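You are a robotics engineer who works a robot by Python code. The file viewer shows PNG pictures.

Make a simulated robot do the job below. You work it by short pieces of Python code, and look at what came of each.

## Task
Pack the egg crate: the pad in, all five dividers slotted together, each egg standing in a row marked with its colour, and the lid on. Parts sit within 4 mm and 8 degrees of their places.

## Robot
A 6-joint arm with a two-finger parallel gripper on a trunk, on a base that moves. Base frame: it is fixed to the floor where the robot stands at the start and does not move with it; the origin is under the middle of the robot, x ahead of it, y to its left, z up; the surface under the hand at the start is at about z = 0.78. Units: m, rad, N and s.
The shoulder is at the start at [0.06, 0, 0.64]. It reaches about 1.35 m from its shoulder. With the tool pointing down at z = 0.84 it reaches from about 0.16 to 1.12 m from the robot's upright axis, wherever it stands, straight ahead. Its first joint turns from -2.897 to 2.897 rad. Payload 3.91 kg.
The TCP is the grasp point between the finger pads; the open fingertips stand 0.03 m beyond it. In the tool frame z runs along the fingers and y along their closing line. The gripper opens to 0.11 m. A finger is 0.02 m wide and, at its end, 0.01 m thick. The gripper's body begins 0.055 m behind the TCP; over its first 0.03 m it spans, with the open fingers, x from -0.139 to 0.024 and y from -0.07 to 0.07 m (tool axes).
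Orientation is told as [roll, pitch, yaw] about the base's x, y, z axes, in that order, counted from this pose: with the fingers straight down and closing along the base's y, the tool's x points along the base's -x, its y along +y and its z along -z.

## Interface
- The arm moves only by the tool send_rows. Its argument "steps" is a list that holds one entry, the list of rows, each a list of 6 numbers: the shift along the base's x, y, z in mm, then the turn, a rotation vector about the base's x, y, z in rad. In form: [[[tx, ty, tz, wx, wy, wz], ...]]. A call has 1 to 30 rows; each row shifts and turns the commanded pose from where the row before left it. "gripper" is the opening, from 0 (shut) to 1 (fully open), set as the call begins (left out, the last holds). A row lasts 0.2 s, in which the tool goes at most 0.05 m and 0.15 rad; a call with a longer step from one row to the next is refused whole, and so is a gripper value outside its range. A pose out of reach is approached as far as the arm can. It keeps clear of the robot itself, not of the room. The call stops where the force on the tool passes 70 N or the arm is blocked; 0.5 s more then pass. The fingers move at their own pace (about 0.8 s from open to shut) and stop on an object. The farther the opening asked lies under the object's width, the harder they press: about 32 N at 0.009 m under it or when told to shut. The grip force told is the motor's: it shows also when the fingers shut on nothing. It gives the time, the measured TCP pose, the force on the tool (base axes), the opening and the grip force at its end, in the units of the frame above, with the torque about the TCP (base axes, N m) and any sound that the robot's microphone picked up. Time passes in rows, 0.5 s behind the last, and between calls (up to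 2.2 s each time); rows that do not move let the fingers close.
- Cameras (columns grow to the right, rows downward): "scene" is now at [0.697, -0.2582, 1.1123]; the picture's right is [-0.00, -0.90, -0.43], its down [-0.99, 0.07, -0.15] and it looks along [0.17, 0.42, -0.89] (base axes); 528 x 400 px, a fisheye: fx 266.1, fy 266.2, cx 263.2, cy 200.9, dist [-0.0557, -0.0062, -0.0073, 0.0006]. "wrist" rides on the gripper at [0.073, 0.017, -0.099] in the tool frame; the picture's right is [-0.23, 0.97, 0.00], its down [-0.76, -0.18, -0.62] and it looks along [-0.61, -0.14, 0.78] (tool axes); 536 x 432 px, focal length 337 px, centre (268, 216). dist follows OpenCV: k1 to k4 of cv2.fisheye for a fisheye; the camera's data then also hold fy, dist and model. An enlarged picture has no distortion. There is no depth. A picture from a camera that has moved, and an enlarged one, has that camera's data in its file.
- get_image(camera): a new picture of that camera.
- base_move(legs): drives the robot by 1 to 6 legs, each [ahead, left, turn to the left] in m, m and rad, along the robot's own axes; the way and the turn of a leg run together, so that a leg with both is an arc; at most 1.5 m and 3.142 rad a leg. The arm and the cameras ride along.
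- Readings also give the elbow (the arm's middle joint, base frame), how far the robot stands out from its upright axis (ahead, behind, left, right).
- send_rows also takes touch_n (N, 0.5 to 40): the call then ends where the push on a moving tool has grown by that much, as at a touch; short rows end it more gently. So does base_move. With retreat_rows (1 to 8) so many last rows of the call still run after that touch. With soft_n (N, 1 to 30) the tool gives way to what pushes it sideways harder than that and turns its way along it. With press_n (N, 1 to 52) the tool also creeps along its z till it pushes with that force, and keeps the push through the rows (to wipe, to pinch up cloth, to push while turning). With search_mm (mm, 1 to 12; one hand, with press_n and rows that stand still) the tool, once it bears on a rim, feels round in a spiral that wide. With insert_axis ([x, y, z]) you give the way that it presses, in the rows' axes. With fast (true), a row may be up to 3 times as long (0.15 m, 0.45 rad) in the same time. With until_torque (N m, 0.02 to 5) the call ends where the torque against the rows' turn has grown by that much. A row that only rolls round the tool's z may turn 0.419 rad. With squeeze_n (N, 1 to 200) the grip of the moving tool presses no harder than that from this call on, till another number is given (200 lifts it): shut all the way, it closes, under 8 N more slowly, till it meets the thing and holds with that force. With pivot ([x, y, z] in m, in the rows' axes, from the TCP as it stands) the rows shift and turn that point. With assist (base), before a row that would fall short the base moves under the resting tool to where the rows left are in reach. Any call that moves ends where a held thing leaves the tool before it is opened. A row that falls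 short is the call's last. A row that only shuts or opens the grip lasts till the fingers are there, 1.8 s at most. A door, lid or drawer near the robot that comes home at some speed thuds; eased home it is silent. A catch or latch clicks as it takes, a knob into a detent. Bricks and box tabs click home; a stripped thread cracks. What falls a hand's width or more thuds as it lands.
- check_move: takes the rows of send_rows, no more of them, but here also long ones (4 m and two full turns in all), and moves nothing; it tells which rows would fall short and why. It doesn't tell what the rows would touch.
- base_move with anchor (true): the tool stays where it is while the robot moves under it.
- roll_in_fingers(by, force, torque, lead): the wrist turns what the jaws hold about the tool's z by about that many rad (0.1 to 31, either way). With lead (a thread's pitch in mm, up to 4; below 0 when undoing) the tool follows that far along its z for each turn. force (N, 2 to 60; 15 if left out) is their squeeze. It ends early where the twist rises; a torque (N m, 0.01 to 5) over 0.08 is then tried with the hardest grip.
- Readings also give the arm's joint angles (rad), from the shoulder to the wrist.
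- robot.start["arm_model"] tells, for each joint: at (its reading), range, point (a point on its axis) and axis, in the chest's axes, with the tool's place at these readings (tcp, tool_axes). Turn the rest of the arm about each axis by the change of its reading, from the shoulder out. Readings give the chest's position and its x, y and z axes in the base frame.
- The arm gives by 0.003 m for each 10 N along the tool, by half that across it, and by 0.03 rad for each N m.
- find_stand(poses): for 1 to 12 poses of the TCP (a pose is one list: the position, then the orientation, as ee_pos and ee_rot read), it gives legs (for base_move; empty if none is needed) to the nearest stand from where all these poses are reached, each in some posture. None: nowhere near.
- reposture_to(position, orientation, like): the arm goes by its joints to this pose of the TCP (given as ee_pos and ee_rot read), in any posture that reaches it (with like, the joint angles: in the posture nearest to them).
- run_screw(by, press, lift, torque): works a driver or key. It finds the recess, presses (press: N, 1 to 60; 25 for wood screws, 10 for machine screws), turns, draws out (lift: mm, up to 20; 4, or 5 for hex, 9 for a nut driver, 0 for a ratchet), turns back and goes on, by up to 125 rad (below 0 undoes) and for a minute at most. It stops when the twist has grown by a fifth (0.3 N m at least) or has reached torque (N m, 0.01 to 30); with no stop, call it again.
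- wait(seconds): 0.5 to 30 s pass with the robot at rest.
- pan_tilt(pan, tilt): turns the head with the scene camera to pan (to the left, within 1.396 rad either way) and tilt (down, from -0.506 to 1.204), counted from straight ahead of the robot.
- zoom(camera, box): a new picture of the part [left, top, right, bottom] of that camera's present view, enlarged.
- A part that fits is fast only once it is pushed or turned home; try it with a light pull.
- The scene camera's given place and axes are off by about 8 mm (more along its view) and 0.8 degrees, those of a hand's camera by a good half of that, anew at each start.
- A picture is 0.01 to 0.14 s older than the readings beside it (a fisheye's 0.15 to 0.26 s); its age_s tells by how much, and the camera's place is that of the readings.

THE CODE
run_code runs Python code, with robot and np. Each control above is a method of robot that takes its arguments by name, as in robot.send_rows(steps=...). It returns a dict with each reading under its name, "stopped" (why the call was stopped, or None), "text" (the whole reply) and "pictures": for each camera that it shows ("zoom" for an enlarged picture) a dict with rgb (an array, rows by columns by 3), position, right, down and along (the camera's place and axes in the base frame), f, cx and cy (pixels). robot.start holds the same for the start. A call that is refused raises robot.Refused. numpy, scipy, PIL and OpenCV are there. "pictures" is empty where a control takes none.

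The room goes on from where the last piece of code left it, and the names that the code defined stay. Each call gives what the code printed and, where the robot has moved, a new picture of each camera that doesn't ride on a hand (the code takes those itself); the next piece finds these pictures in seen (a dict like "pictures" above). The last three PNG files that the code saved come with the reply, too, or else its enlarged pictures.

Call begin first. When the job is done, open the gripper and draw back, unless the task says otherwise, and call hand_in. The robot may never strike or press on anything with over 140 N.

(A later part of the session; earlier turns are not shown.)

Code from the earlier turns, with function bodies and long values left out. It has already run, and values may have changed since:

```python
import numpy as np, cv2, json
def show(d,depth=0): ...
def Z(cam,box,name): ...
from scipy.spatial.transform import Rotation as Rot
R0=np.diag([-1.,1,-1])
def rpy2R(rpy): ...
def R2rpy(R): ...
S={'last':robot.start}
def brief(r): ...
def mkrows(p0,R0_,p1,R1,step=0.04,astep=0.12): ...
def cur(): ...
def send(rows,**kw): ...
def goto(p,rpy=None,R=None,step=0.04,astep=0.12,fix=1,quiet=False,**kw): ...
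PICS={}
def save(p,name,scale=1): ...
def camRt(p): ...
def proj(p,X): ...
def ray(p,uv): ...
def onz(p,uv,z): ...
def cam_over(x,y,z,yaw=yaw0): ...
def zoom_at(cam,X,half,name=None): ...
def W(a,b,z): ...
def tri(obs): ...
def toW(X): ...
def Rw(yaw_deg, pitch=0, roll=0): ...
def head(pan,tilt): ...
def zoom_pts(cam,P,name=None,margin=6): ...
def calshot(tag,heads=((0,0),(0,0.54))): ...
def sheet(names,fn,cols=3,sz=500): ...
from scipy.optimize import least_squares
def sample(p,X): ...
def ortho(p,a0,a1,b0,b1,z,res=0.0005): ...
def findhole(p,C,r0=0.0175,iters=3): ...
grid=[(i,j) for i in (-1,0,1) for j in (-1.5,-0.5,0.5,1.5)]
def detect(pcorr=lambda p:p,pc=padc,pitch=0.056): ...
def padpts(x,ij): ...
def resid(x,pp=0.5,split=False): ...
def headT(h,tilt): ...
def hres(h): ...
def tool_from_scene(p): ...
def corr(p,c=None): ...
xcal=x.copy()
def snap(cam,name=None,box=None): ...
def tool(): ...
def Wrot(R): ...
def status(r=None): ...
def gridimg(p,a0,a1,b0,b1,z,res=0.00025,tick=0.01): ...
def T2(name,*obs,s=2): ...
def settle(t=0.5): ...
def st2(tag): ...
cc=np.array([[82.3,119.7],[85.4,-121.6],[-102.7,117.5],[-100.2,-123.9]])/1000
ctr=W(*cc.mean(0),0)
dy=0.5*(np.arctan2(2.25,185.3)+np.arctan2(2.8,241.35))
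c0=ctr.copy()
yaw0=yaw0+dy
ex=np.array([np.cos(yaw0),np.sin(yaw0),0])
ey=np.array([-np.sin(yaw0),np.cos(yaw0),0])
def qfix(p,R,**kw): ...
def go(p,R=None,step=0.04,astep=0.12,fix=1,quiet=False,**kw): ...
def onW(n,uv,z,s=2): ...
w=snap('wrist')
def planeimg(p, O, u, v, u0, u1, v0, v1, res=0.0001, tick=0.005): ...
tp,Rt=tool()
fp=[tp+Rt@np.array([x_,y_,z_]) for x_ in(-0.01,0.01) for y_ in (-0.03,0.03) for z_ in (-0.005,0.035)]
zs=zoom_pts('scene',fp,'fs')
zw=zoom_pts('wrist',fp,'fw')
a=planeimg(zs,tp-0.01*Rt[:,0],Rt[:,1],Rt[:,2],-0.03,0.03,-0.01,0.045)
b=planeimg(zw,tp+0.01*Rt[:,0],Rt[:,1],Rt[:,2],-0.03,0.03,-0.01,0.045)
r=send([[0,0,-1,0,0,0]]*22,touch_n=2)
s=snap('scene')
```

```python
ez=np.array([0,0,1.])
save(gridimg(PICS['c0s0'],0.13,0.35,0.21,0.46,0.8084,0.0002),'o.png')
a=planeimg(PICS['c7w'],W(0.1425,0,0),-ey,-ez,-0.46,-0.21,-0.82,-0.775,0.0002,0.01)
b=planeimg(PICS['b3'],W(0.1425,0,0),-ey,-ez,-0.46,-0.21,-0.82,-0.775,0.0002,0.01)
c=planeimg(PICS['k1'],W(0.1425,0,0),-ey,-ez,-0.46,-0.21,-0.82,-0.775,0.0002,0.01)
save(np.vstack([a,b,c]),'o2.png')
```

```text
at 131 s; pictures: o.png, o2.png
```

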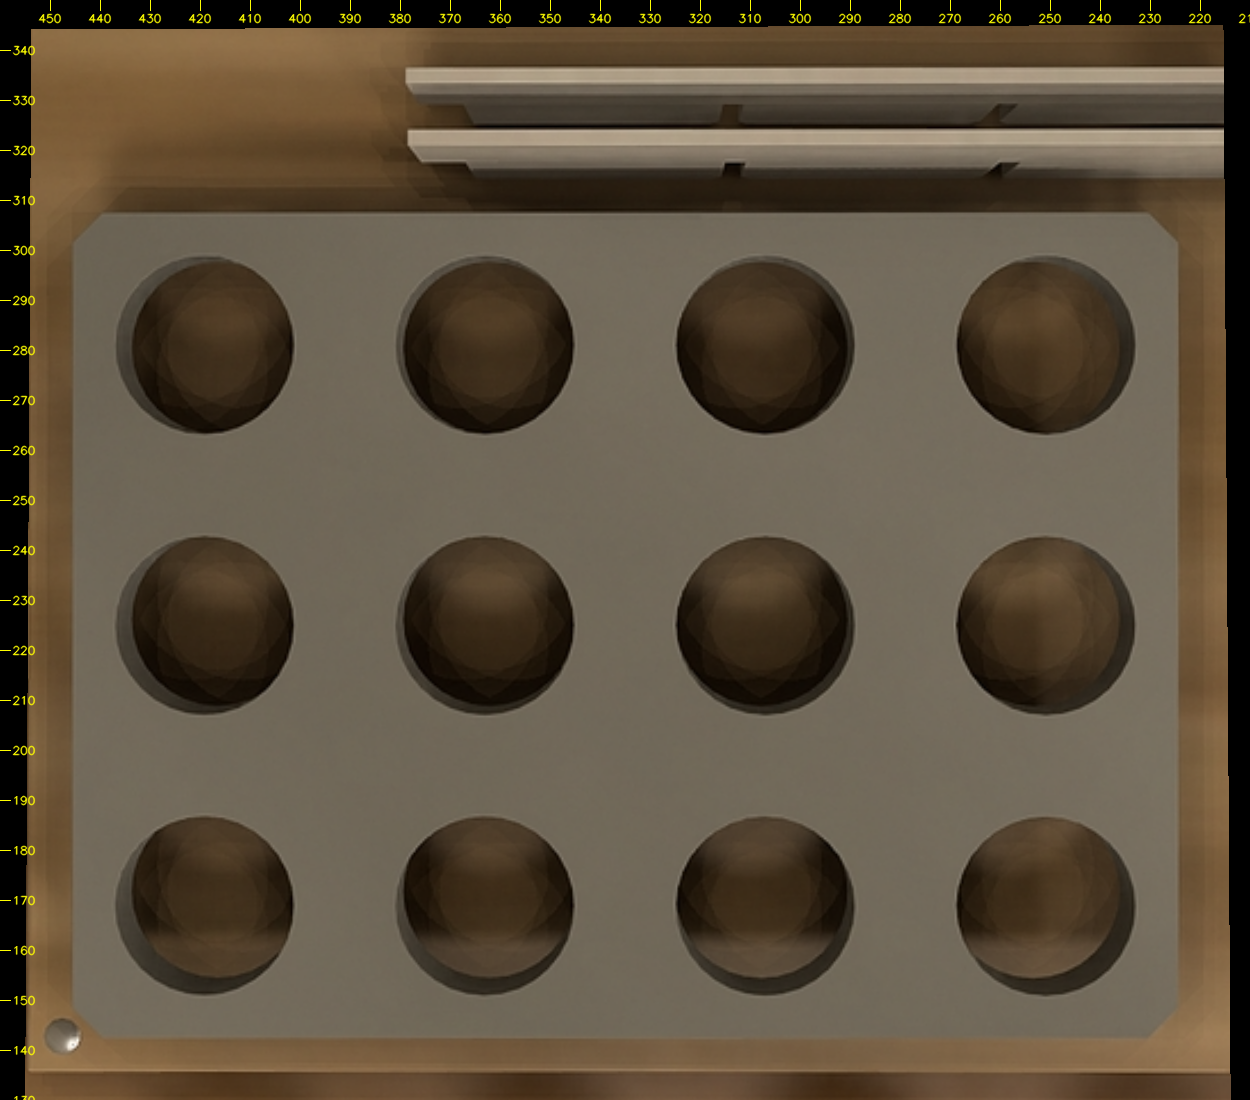

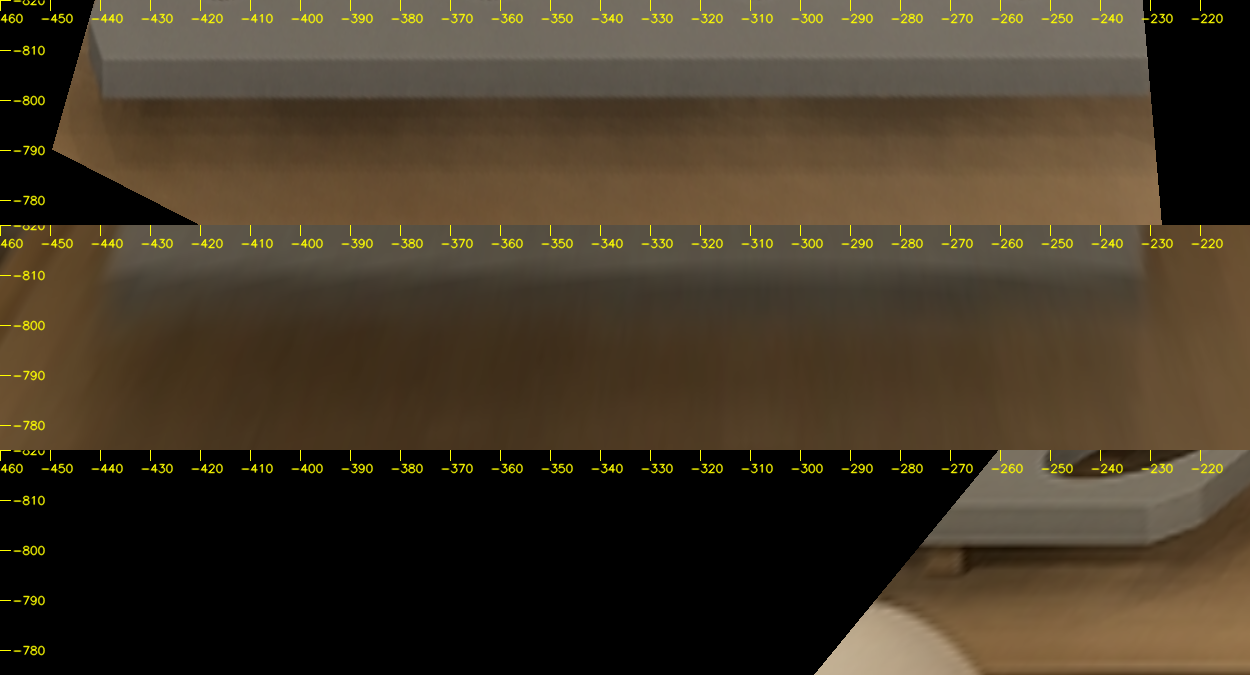

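```python
go(W(0.0,0.0,0.93),Rw(0),gripper=0.4,fix=0)
go(W(0.2251,0.335,0.92),Rw(0),fix=0)
go(W(0.2251,0.335,0.85),Rw(0),step=0.02)
s=snap('scene'); save(s,'s.png',2)
r=go(W(0.2251,0.335,0.8275),Rw(0),step=0.004,touch_n=3)
print(S['r']['stands out'])
s=snap('scene'); save(s,'s2.png',2); w=snap('wrist'); save(w,'w.png',2)
```

```text
W [ -0.    0.  930.1] ypr [ 0.17  0.07 -0.28] F [-0.1 -0.1  0.1] T [-0.01 -0.01  0.01] w 0.0439 ff 0.0 stop None 
W [227.9 335.4 921.1] ypr [-0.3   0.17 -0.07] F [ 0.4 -0.1  1. ] T [-0.03  0.01 -0.03] w 0.0439 ff 0.0 stop None 
W [225.2 335.3 849.6] ypr [ 0.2  -0.23 -0.26] F [ 0.3  0.4 -0.1] T [-0.02 -0.01  0.  ] w 0.0439 ff 0.0 stop None 
W [224.8 334.7 827.6] ypr [ 0.21 -0.19  0.12] F [ 0.6 -0.2 -0.4] T [0.01 0.03 0.  ] w 0.0439 ff 0.1 stop None 
[1.044, 0.304, 0.305, 0.305]
at 141 s; pictures: scene, s.png, s2.png, w.png
```

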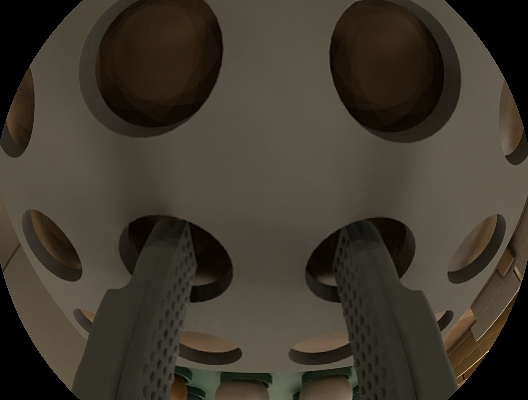

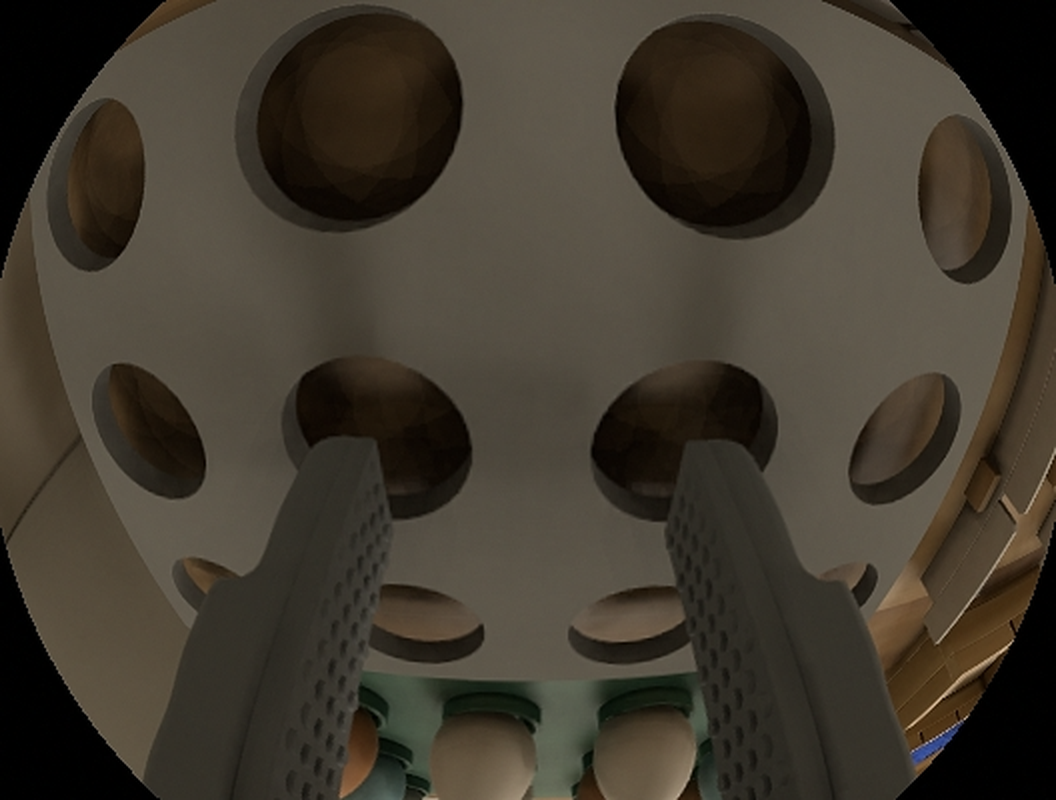

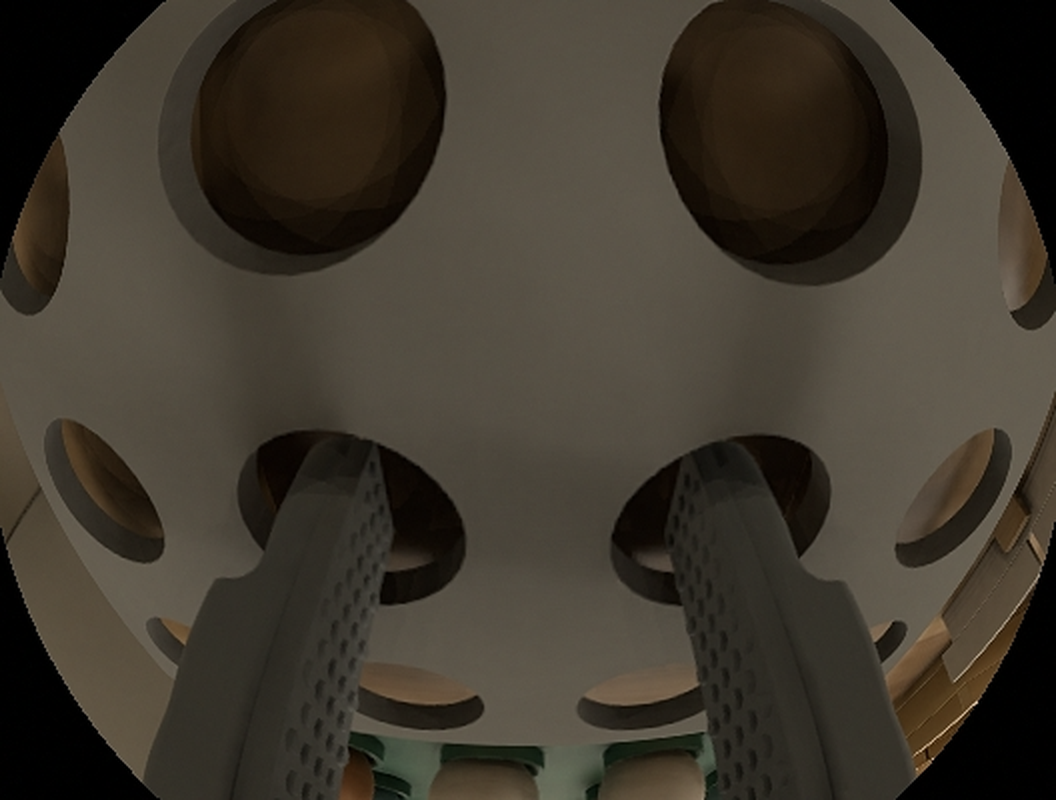

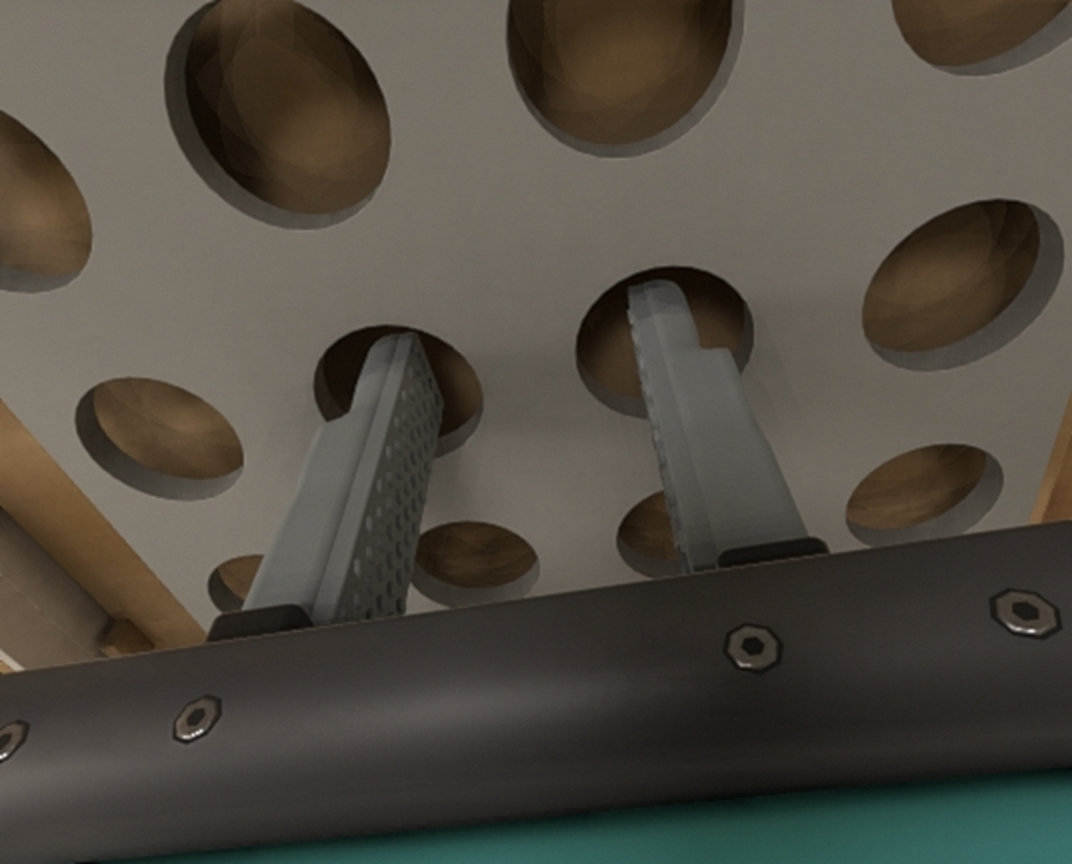

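```python
r=send([[0]*6]*8,gripper=0,squeeze_n=22); status()
r=send([[0,0,2,0,0,0]]*5+[[0]*6]*3); status()
def holes_fit(pics,C,R):
    # fit the pad's pose from hole rims; C,R: guess of top centre and axes
    obs=[]
    for p in pics:
        for (i,j) in grid:
            try: h=findhole(p,C+R@np.array([i*0.056,j*0.056,0]),0.0177)
            except Exception as e: h=None
            if h is not None and h[2]<0.25 and abs(h[1]-0.0177)<0.0012: obs.append((p,(i,j),proj(p,h[0])))
    def res(x):
        Rx=Rot.from_rotvec(x[3:]).as_matrix()@R; out=[]
        for p,(i,j),uv in obs:
            X=C+x[:3]+Rx@np.array([i*0.0561,j*0.0561,0]); t,d=ray(p,uv); v=X-t; out+=list((v-d*(v@d))*1000)
        return out
    f=least_squares(res,np.zeros(6),x_scale=0.001,loss='soft_l1',f_scale=0.3)
    Rx=Rot.from_rotvec(f.x[3:]).as_matrix()@R
    print('n',len(obs),[(o[0]['cam'][0],o[1]) for o in obs],'rms',np.sqrt(np.mean(np.square(f.fun))))
    print('pad at',np.round(toW(C+f.x[:3])*1000,1),'ypr',np.round(Wrot(Rx@R0),2))
    return C+f.x[:3],Rx
RW=np.array([ex,ey,ez]).T
s=snap('scene'); w=snap('wrist'); tp,Rt=tool()
C,Rp=holes_fit([s,w],tp-ez*0.019,RW)
save(w,'w.png',2)
```

```text
W [224.5 334.5 827.7] ypr [ 0.22 -0.12  0.59] F [ 0.8 -0.1 -0.7] T [-0.03  0.05 -0.05] w 0.0248 ff 21.0 stop None 
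W [224.6 334.8 837.3] ypr [ 0.23 -0.12  0.66] F [-0.4  1.  -0.1] T [-0.02  0.    0.02] w 0.0248 ff 21.1 stop None 
n 9 [('s', (0, -1.5)), ('s', (0, -0.5)), ('s', (0, 0.5)), ('s', (0, 1.5)), ('w', (0, -1.5)), ('w', (0, -0.5)), ('w', (0, 0.5)), ('w', (1, -1.5)), ('w', (1, 1.5))] rms 0.13839885524178272
pad at [225.  335.3 818.5] ypr [0.12 0.4  0.37]
at 145 s; pictures: scene, w.png
```

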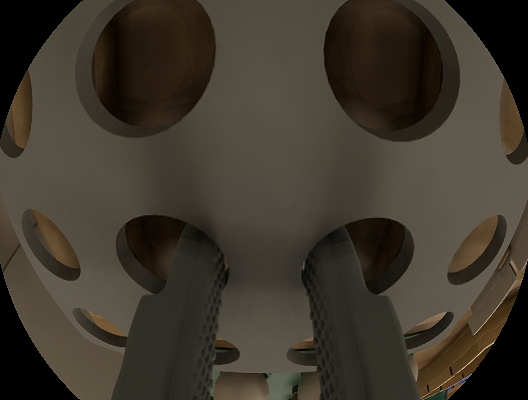

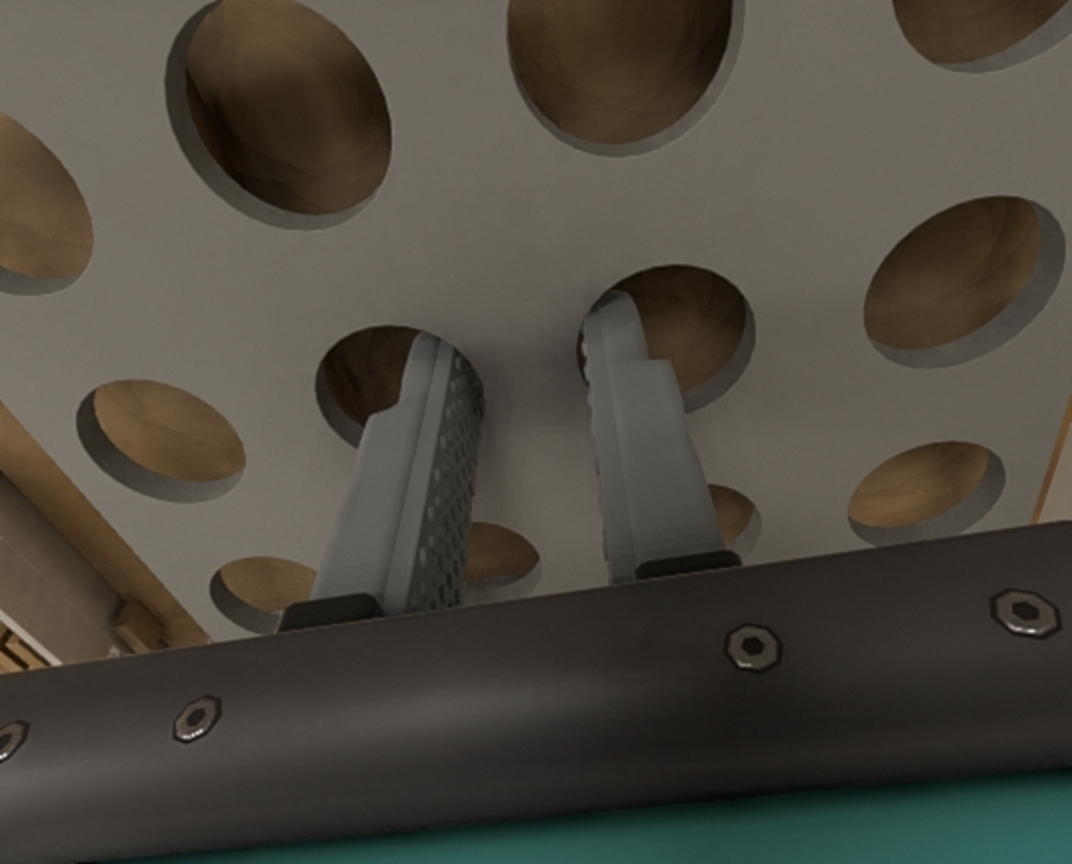

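```python
go(W(0.2245,0.335,0.915),Rw(0),step=0.01,fix=0)
go(W(0,0,0.915),Rw(0),step=0.025,fix=0)
go(W(0,0,0.862),Rw(0),step=0.01)
settle(); s=snap('scene'); w=snap('wrist'); tp,Rt=tool()
C,Rp=holes_fit([s,w],tp-ez*0.019,RW)
save(w,'w.png',2)
```

```text
W [223.3 334.2 914.7] ypr [-0.27 -0.07  0.07] F [-0.9 -0.1 -1.1] T [ 0.01  0.02 -0.01] w 0.0248 ff 20.4 stop None 
W [  1.   -0.7 915.1] ypr [ 0.21  0.06 -0.36] F [ 1.4 -0.1 -1.2] T [0.   0.02 0.  ] w 0.0245 ff 20.7 stop None 
W [ -0.2   0.2 862.5] ypr [0.2  0.13 0.09] F [-1.1  0.1 -1. ] T [ 0.03 -0.03  0.01] w 0.0245 ff 20.5 stop None 
n 10 [('s', (-1, 0.5)), ('s', (-1, 1.5)), ('s', (0, -1.5)), ('s', (0, -0.5)), ('s', (0, 0.5)), ('s', (0, 1.5)), ('w', (0, -1.5)), ('w', (0, 0.5)), ('w', (1, -1.5)), ('w', (1, 1.5))] rms 0.13160427130725702
pad at [  0.2   0.7 843.5] ypr [ 0.06  0.41 -0.31]
at 155 s; pictures: scene, w.png
```

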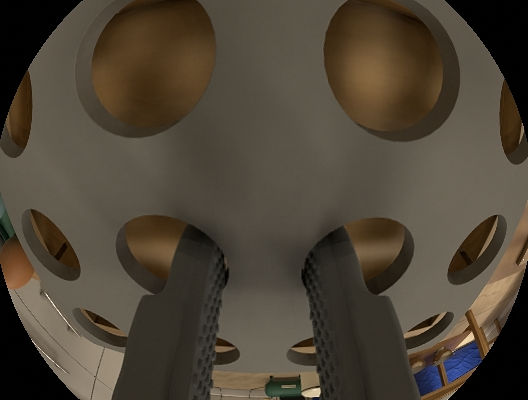

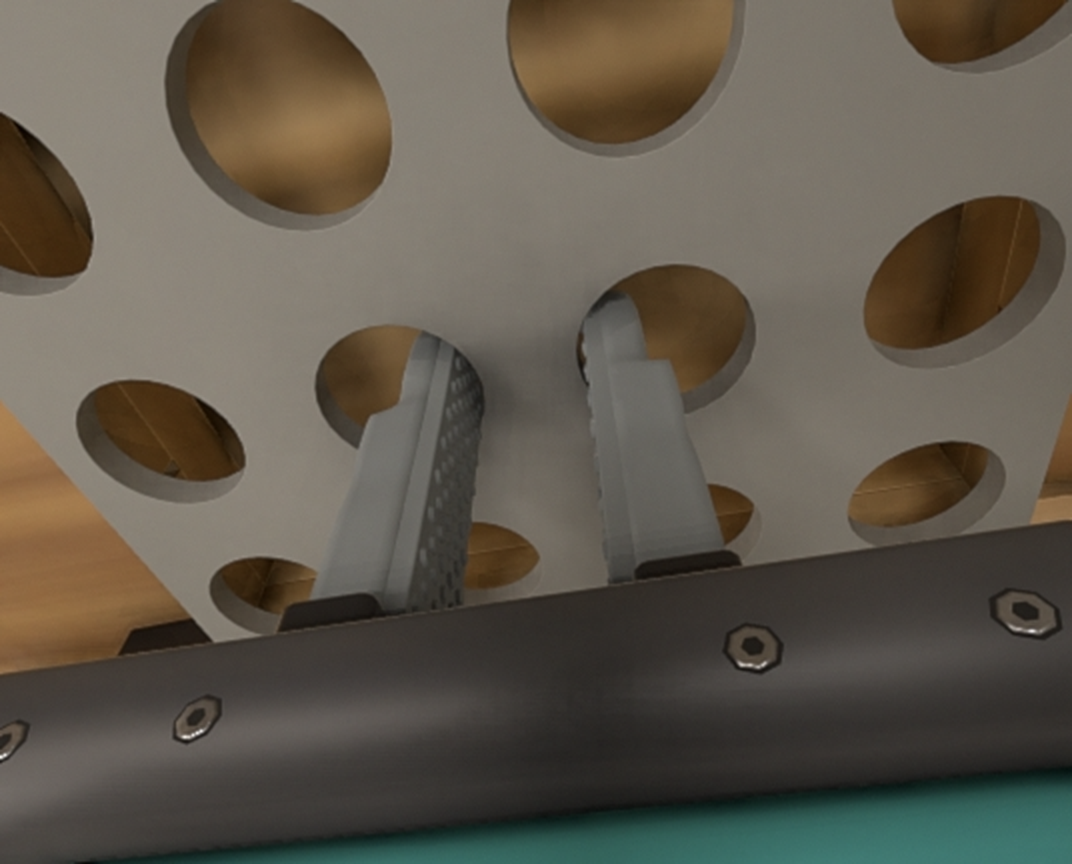

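```python
send([[0,-1,0,0,0,0]]); status()
r=send([[0,0,-1.5,0,0,0]]*14,touch_n=2.5); status()
if not r['stopped']:
    r=send([[0,0,-1.5,0,0,0]]*17,touch_n=3); status()
w=snap('wrist'); save(w,'w.png',2)
```

```text
W [  0.6  -0.5 862. ] ypr [0.2  0.15 0.09] F [-0.5 -0.4 -0.2] T [ 0.   -0.01 -0.07] w 0.0245 ff 20.2 stop None 
W [  0.4  -1.  841.9] ypr [0.2  0.14 0.08] F [-0.6  0.4 -1.1] T [ 0.01 -0.01  0.  ] w 0.0245 ff 21.3 stop None 
W [  0.5  -1.2 817.9] ypr [0.2  0.09 0.01] F [ 0.4 -1.   0.7] T [-0.03 -0.04 -0.02] w 0.0245 ff 20.1 stop stopped in row 17: the force on the tool changed by as much as was asked; the commanded pose now lies on the row's line, as far along as the tool got
at 163 s; pictures: scene, w.png
```

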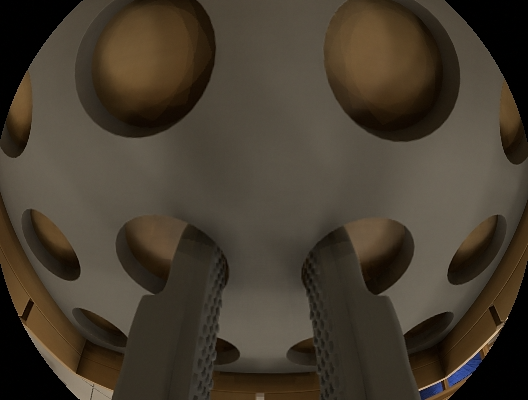

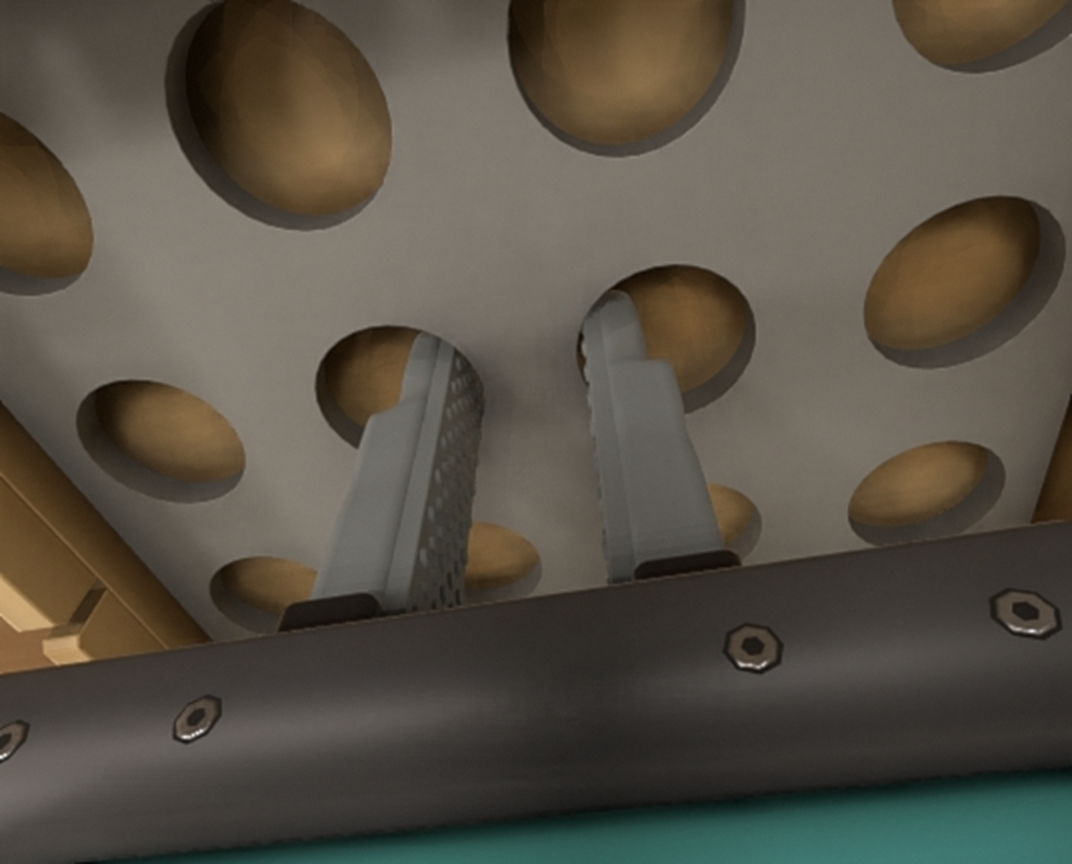

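```python
send([[0,0,1,0,0,0]])
send([[0]*6]*6,gripper=0.4); status()
go(W(0,0,0.90),Rw(0),step=0.015,fix=0)
head(0,0); go(W(-0.11,0,0.97),Rw(0),fix=0); settle()
z=zoom_pts('scene',[W(a,b,0.827) for a in(-0.1,0.1) for b in(-0.13,0.13)],'k3',0)
C,Rp=holes_fit([z],W(0,0,0.798),RW)
save(gridimg(z,-0.11,0.11,-0.135,0.135,0.8272,0.0002),'o.png')
```

```text
W [  0.7  -1.1 818.8] ypr [-0.3   0.19  0.08] F [ 0.4 -0.   0.8] T [-0.04  0.01  0.03] w 0.0443 ff 0.1 stop None 
W [  0.9   0.3 899.6] ypr [0.2  0.16 0.08] F [-0.  -0.8 -0.7] T [-0.01 -0.02  0.02] w 0.0443 ff 0.1 stop None 
W [-110.    -0.   968.7] ypr [ 0.15 -0.16 -0.  ] F [-0.3 -0.9 -0.3] T [-0.01  0.03  0.01] w 0.0443 ff 0.0 stop None 
n 12 [('s', (-1, -1.5)), ('s', (-1, -0.5)), ('s', (-1, 0.5)), ('s', (-1, 1.5)), ('s', (0, -1.5)), ('s', (0, -0.5)), ('s', (0, 0.5)), ('s', (0, 1.5)), ('s', (1, -1.5)), ('s', (1, -0.5)), ('s', (1, 0.5)), ('s', (1, 1.5))] rms 0.017115809623712036
pad at [  0.7  -0.7 796.2] ypr [-0.31  0.06 -0.03]
at 171 s; pictures: scene, o.png
```

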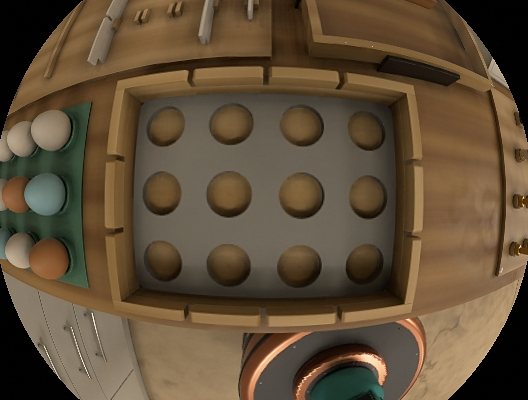

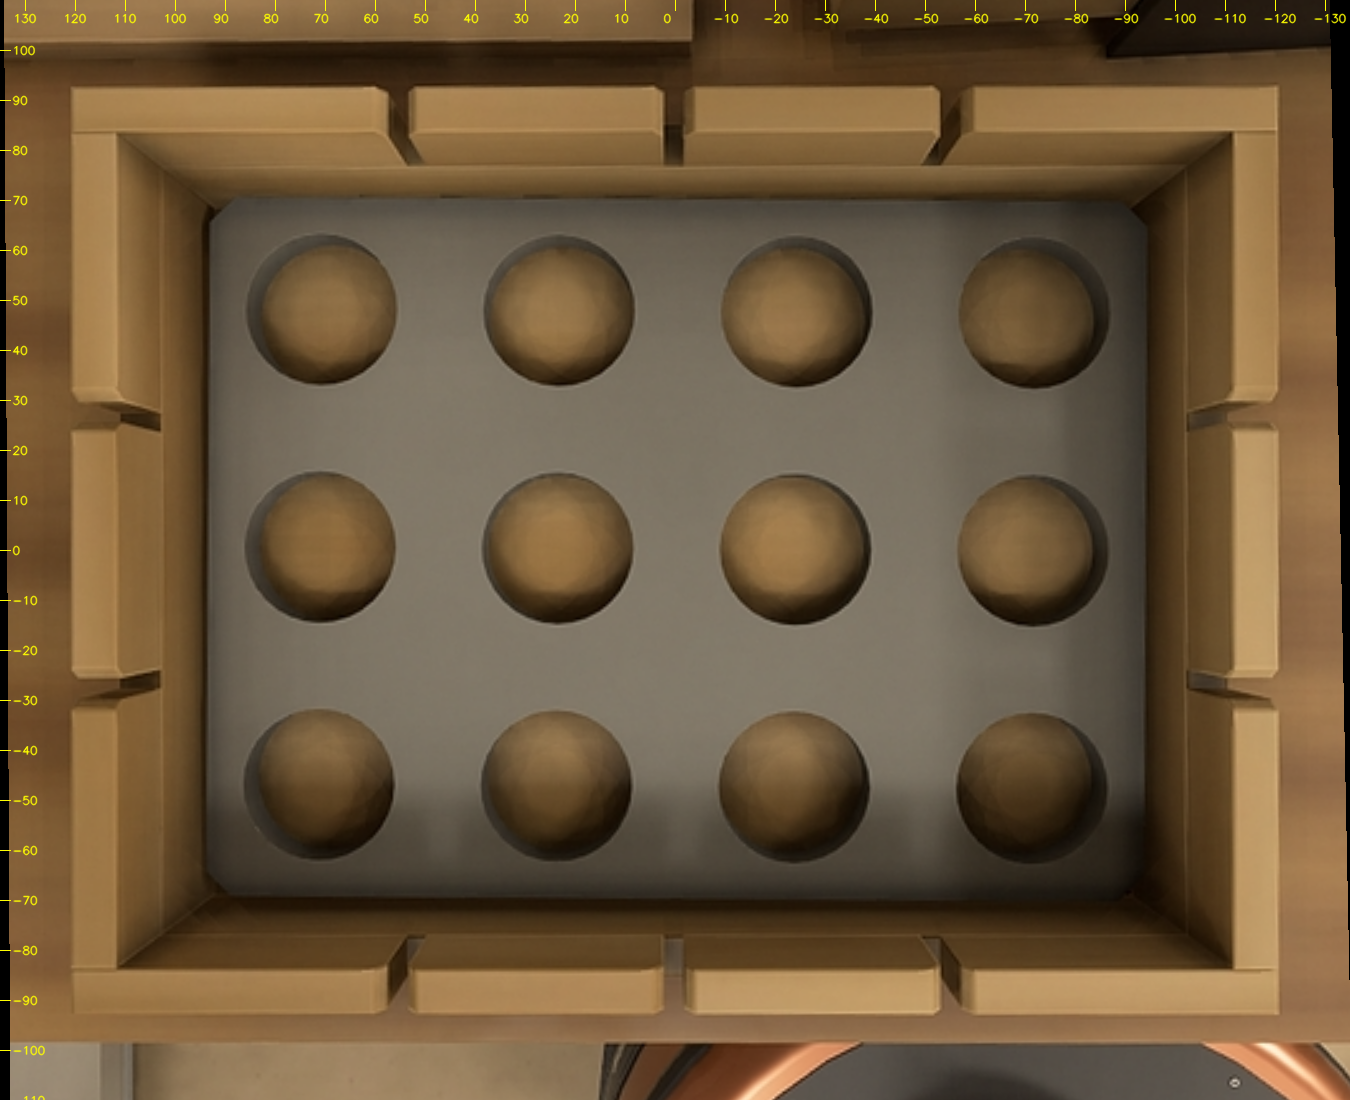

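```python
go(W(0.14,0.11,0.97),Rw(0),fix=0); settle()
z=zoom_pts('scene',[W(a,b,0.8187) for a in(0.125,0.385) for b in(-0.01,0.23)],'d0',0)
save(gridimg(z,0.12,0.39,0.0,0.23,0.8187,0.0002),'o.png')
go(W(0.14,0.29,0.97),Rw(0),fix=0); settle()
z=zoom_pts('scene',[W(a,b,0.8187) for a in(0.15,0.385) for b in(0.165,0.40)],'d1',0)
save(gridimg(z,0.13,0.39,0.16,0.42,0.8187,0.0002),'o2.png')
z=zoom_pts('wrist',[W(a,b,zz) for a in(0.31,0.34) for b in(0.18,0.39) for zz in (0.788,0.82)],'d1w',0); save(z,'z1.png',2)
```

```text
W [137.3 107.7 971.9] ypr [ 0.2   0.01 -0.02] F [-0.2  0.4  0.2] T [ 0.03 -0.01  0.  ] w 0.0443 ff 0.1 stop None 
W [139.9 293.5 970.8] ypr [ 0.23 -0.02  0.01] F [-0.4 -0.6  0.2] T [-0.    0.01  0.01] w 0.0443 ff 0.0 stop None
at 175 s; pictures: scene, o.png, o2.png, z1.png
```

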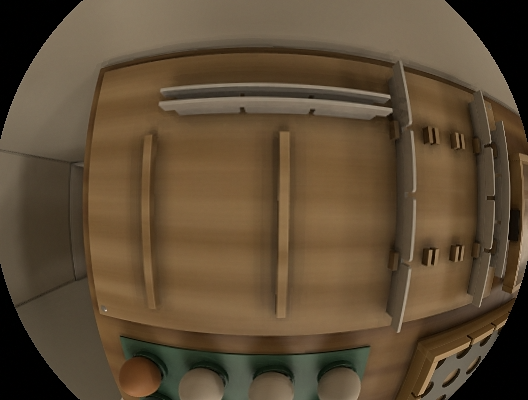

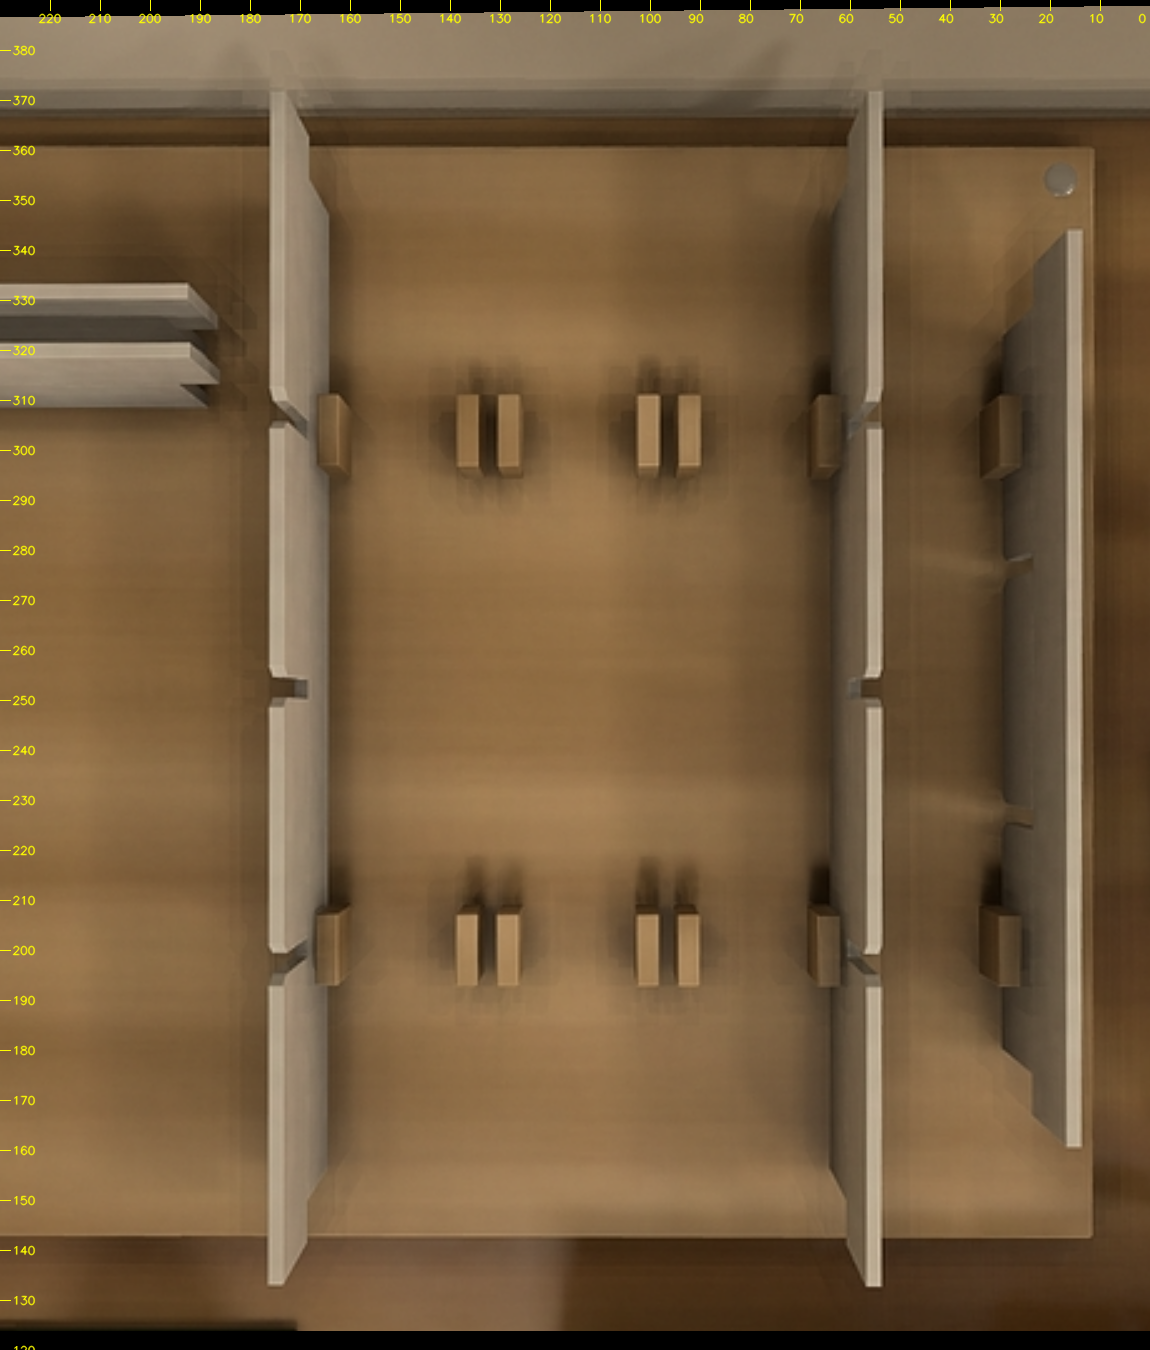

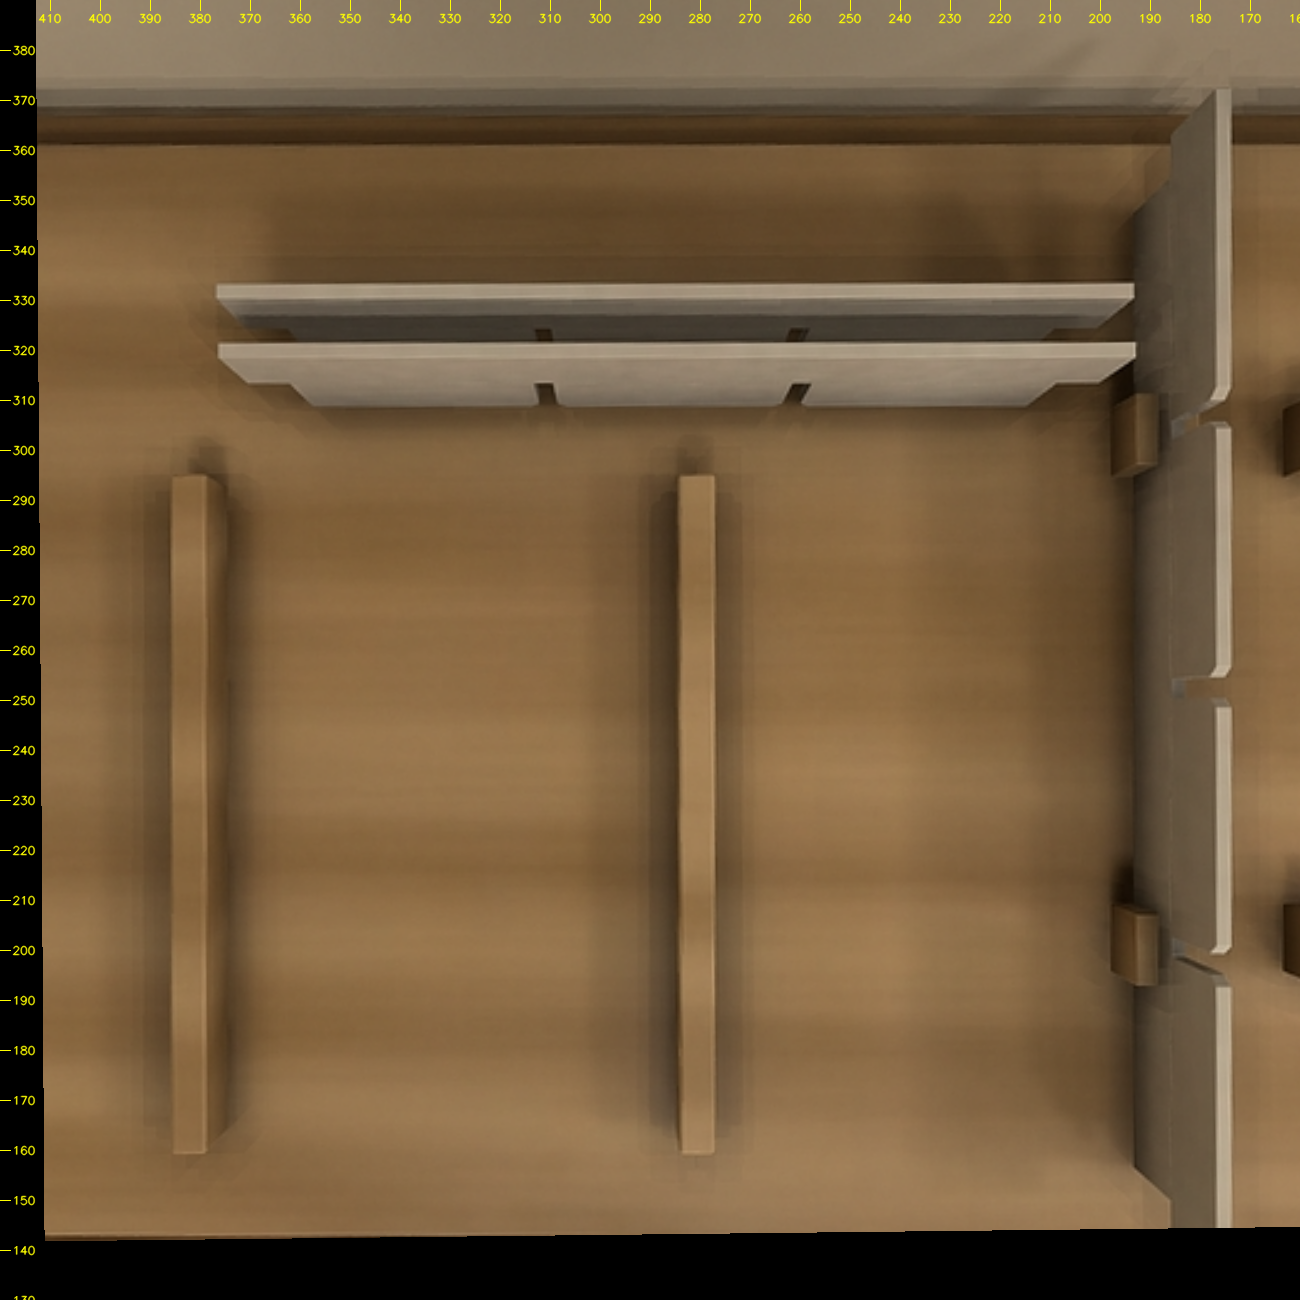

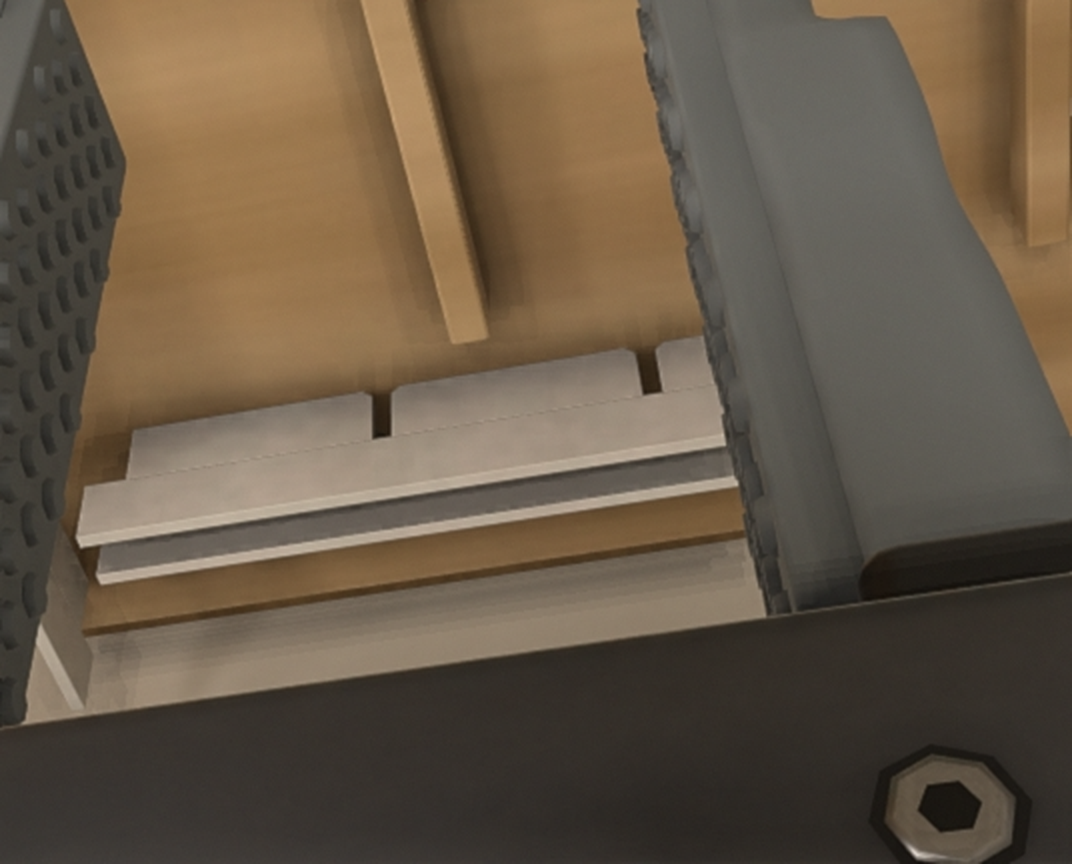

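```python
head(0,0.54)
go(W(0.2,0.1747,0.93),Rw(0),fix=0,gripper=0.14)
go(W(0.2523,0.1747,0.87),Rw(0),step=0.015)
r=go(W(0.2523,0.1747,0.8305),Rw(0),step=0.004,touch_n=3)
w=snap('wrist'); save(w,'w.png',2)
```

```text
W [200.7 173.1 929.6] ypr [-0.26 -0.01 -0.01] F [ 0.7 -0.6  0.1] T [-0.02  0.    0.03] w 0.0163 ff 0.0 stop None 
W [253.2 175.2 870.3] ypr [ 0.23 -0.09 -0.24] F [ 0.5  0.3 -0.2] T [-0.01  0.01  0.01] w 0.0163 ff 0.0 stop None 
W [252.1 174.7 831.1] ypr [0.23 0.   0.2 ] F [ 0.4 -0.3  0. ] T [-0.02  0.04  0.01] w 0.0163 ff 0.1 stop None
at 184 s; pictures: scene, w.png
```

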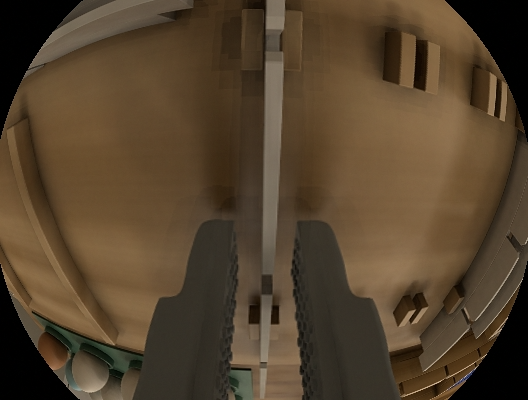

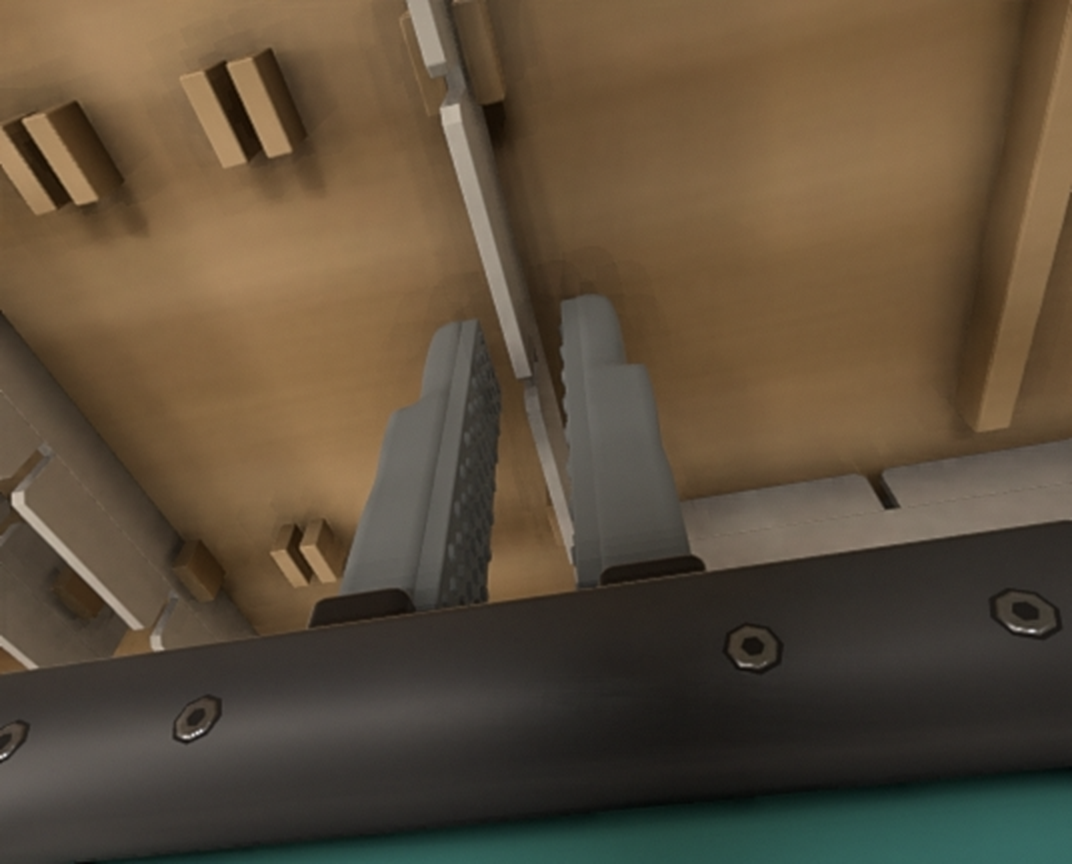

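```python
send([[0,-1,0,0,0,0]]); status()
r=send([[0]*6]*8,gripper=0,squeeze_n=25); status()
G=tool()
r=send([[0,0,2,0,0,0]]*8,touch_n=6); status()
r=send([[0,0,6,0,0,0]]*6); status()
w=snap('wrist'); save(w,'w.png',2)
```

```text
W [251.9 173.2 830.6] ypr [0.23 0.01 0.19] F [-0.1 -1.  -0.1] T [0.02 0.03 0.  ] w 0.0163 ff 0.1 stop None 
W [252.3 174.  830.6] ypr [-0.05  0.1   0.3 ] F [ 0.4  3.1 -0.1] T [0.05 0.01 0.  ] w 0.0022 ff 32.4 stop None 
W [252.6 172.8 846.8] ypr [-0.06  0.1   0.15] F [-0.3 -0.1  0.6] T [0.01 0.   0.  ] w 0.0022 ff 32.0 stop None 
W [251.9 173.4 883.3] ypr [-0.06  0.11  0.17] F [-0.1 -0.9 -0.9] T [-0.01 -0.02 -0.02] w 0.0022 ff 32.0 stop None
at 190 s; pictures: scene, w.png
```

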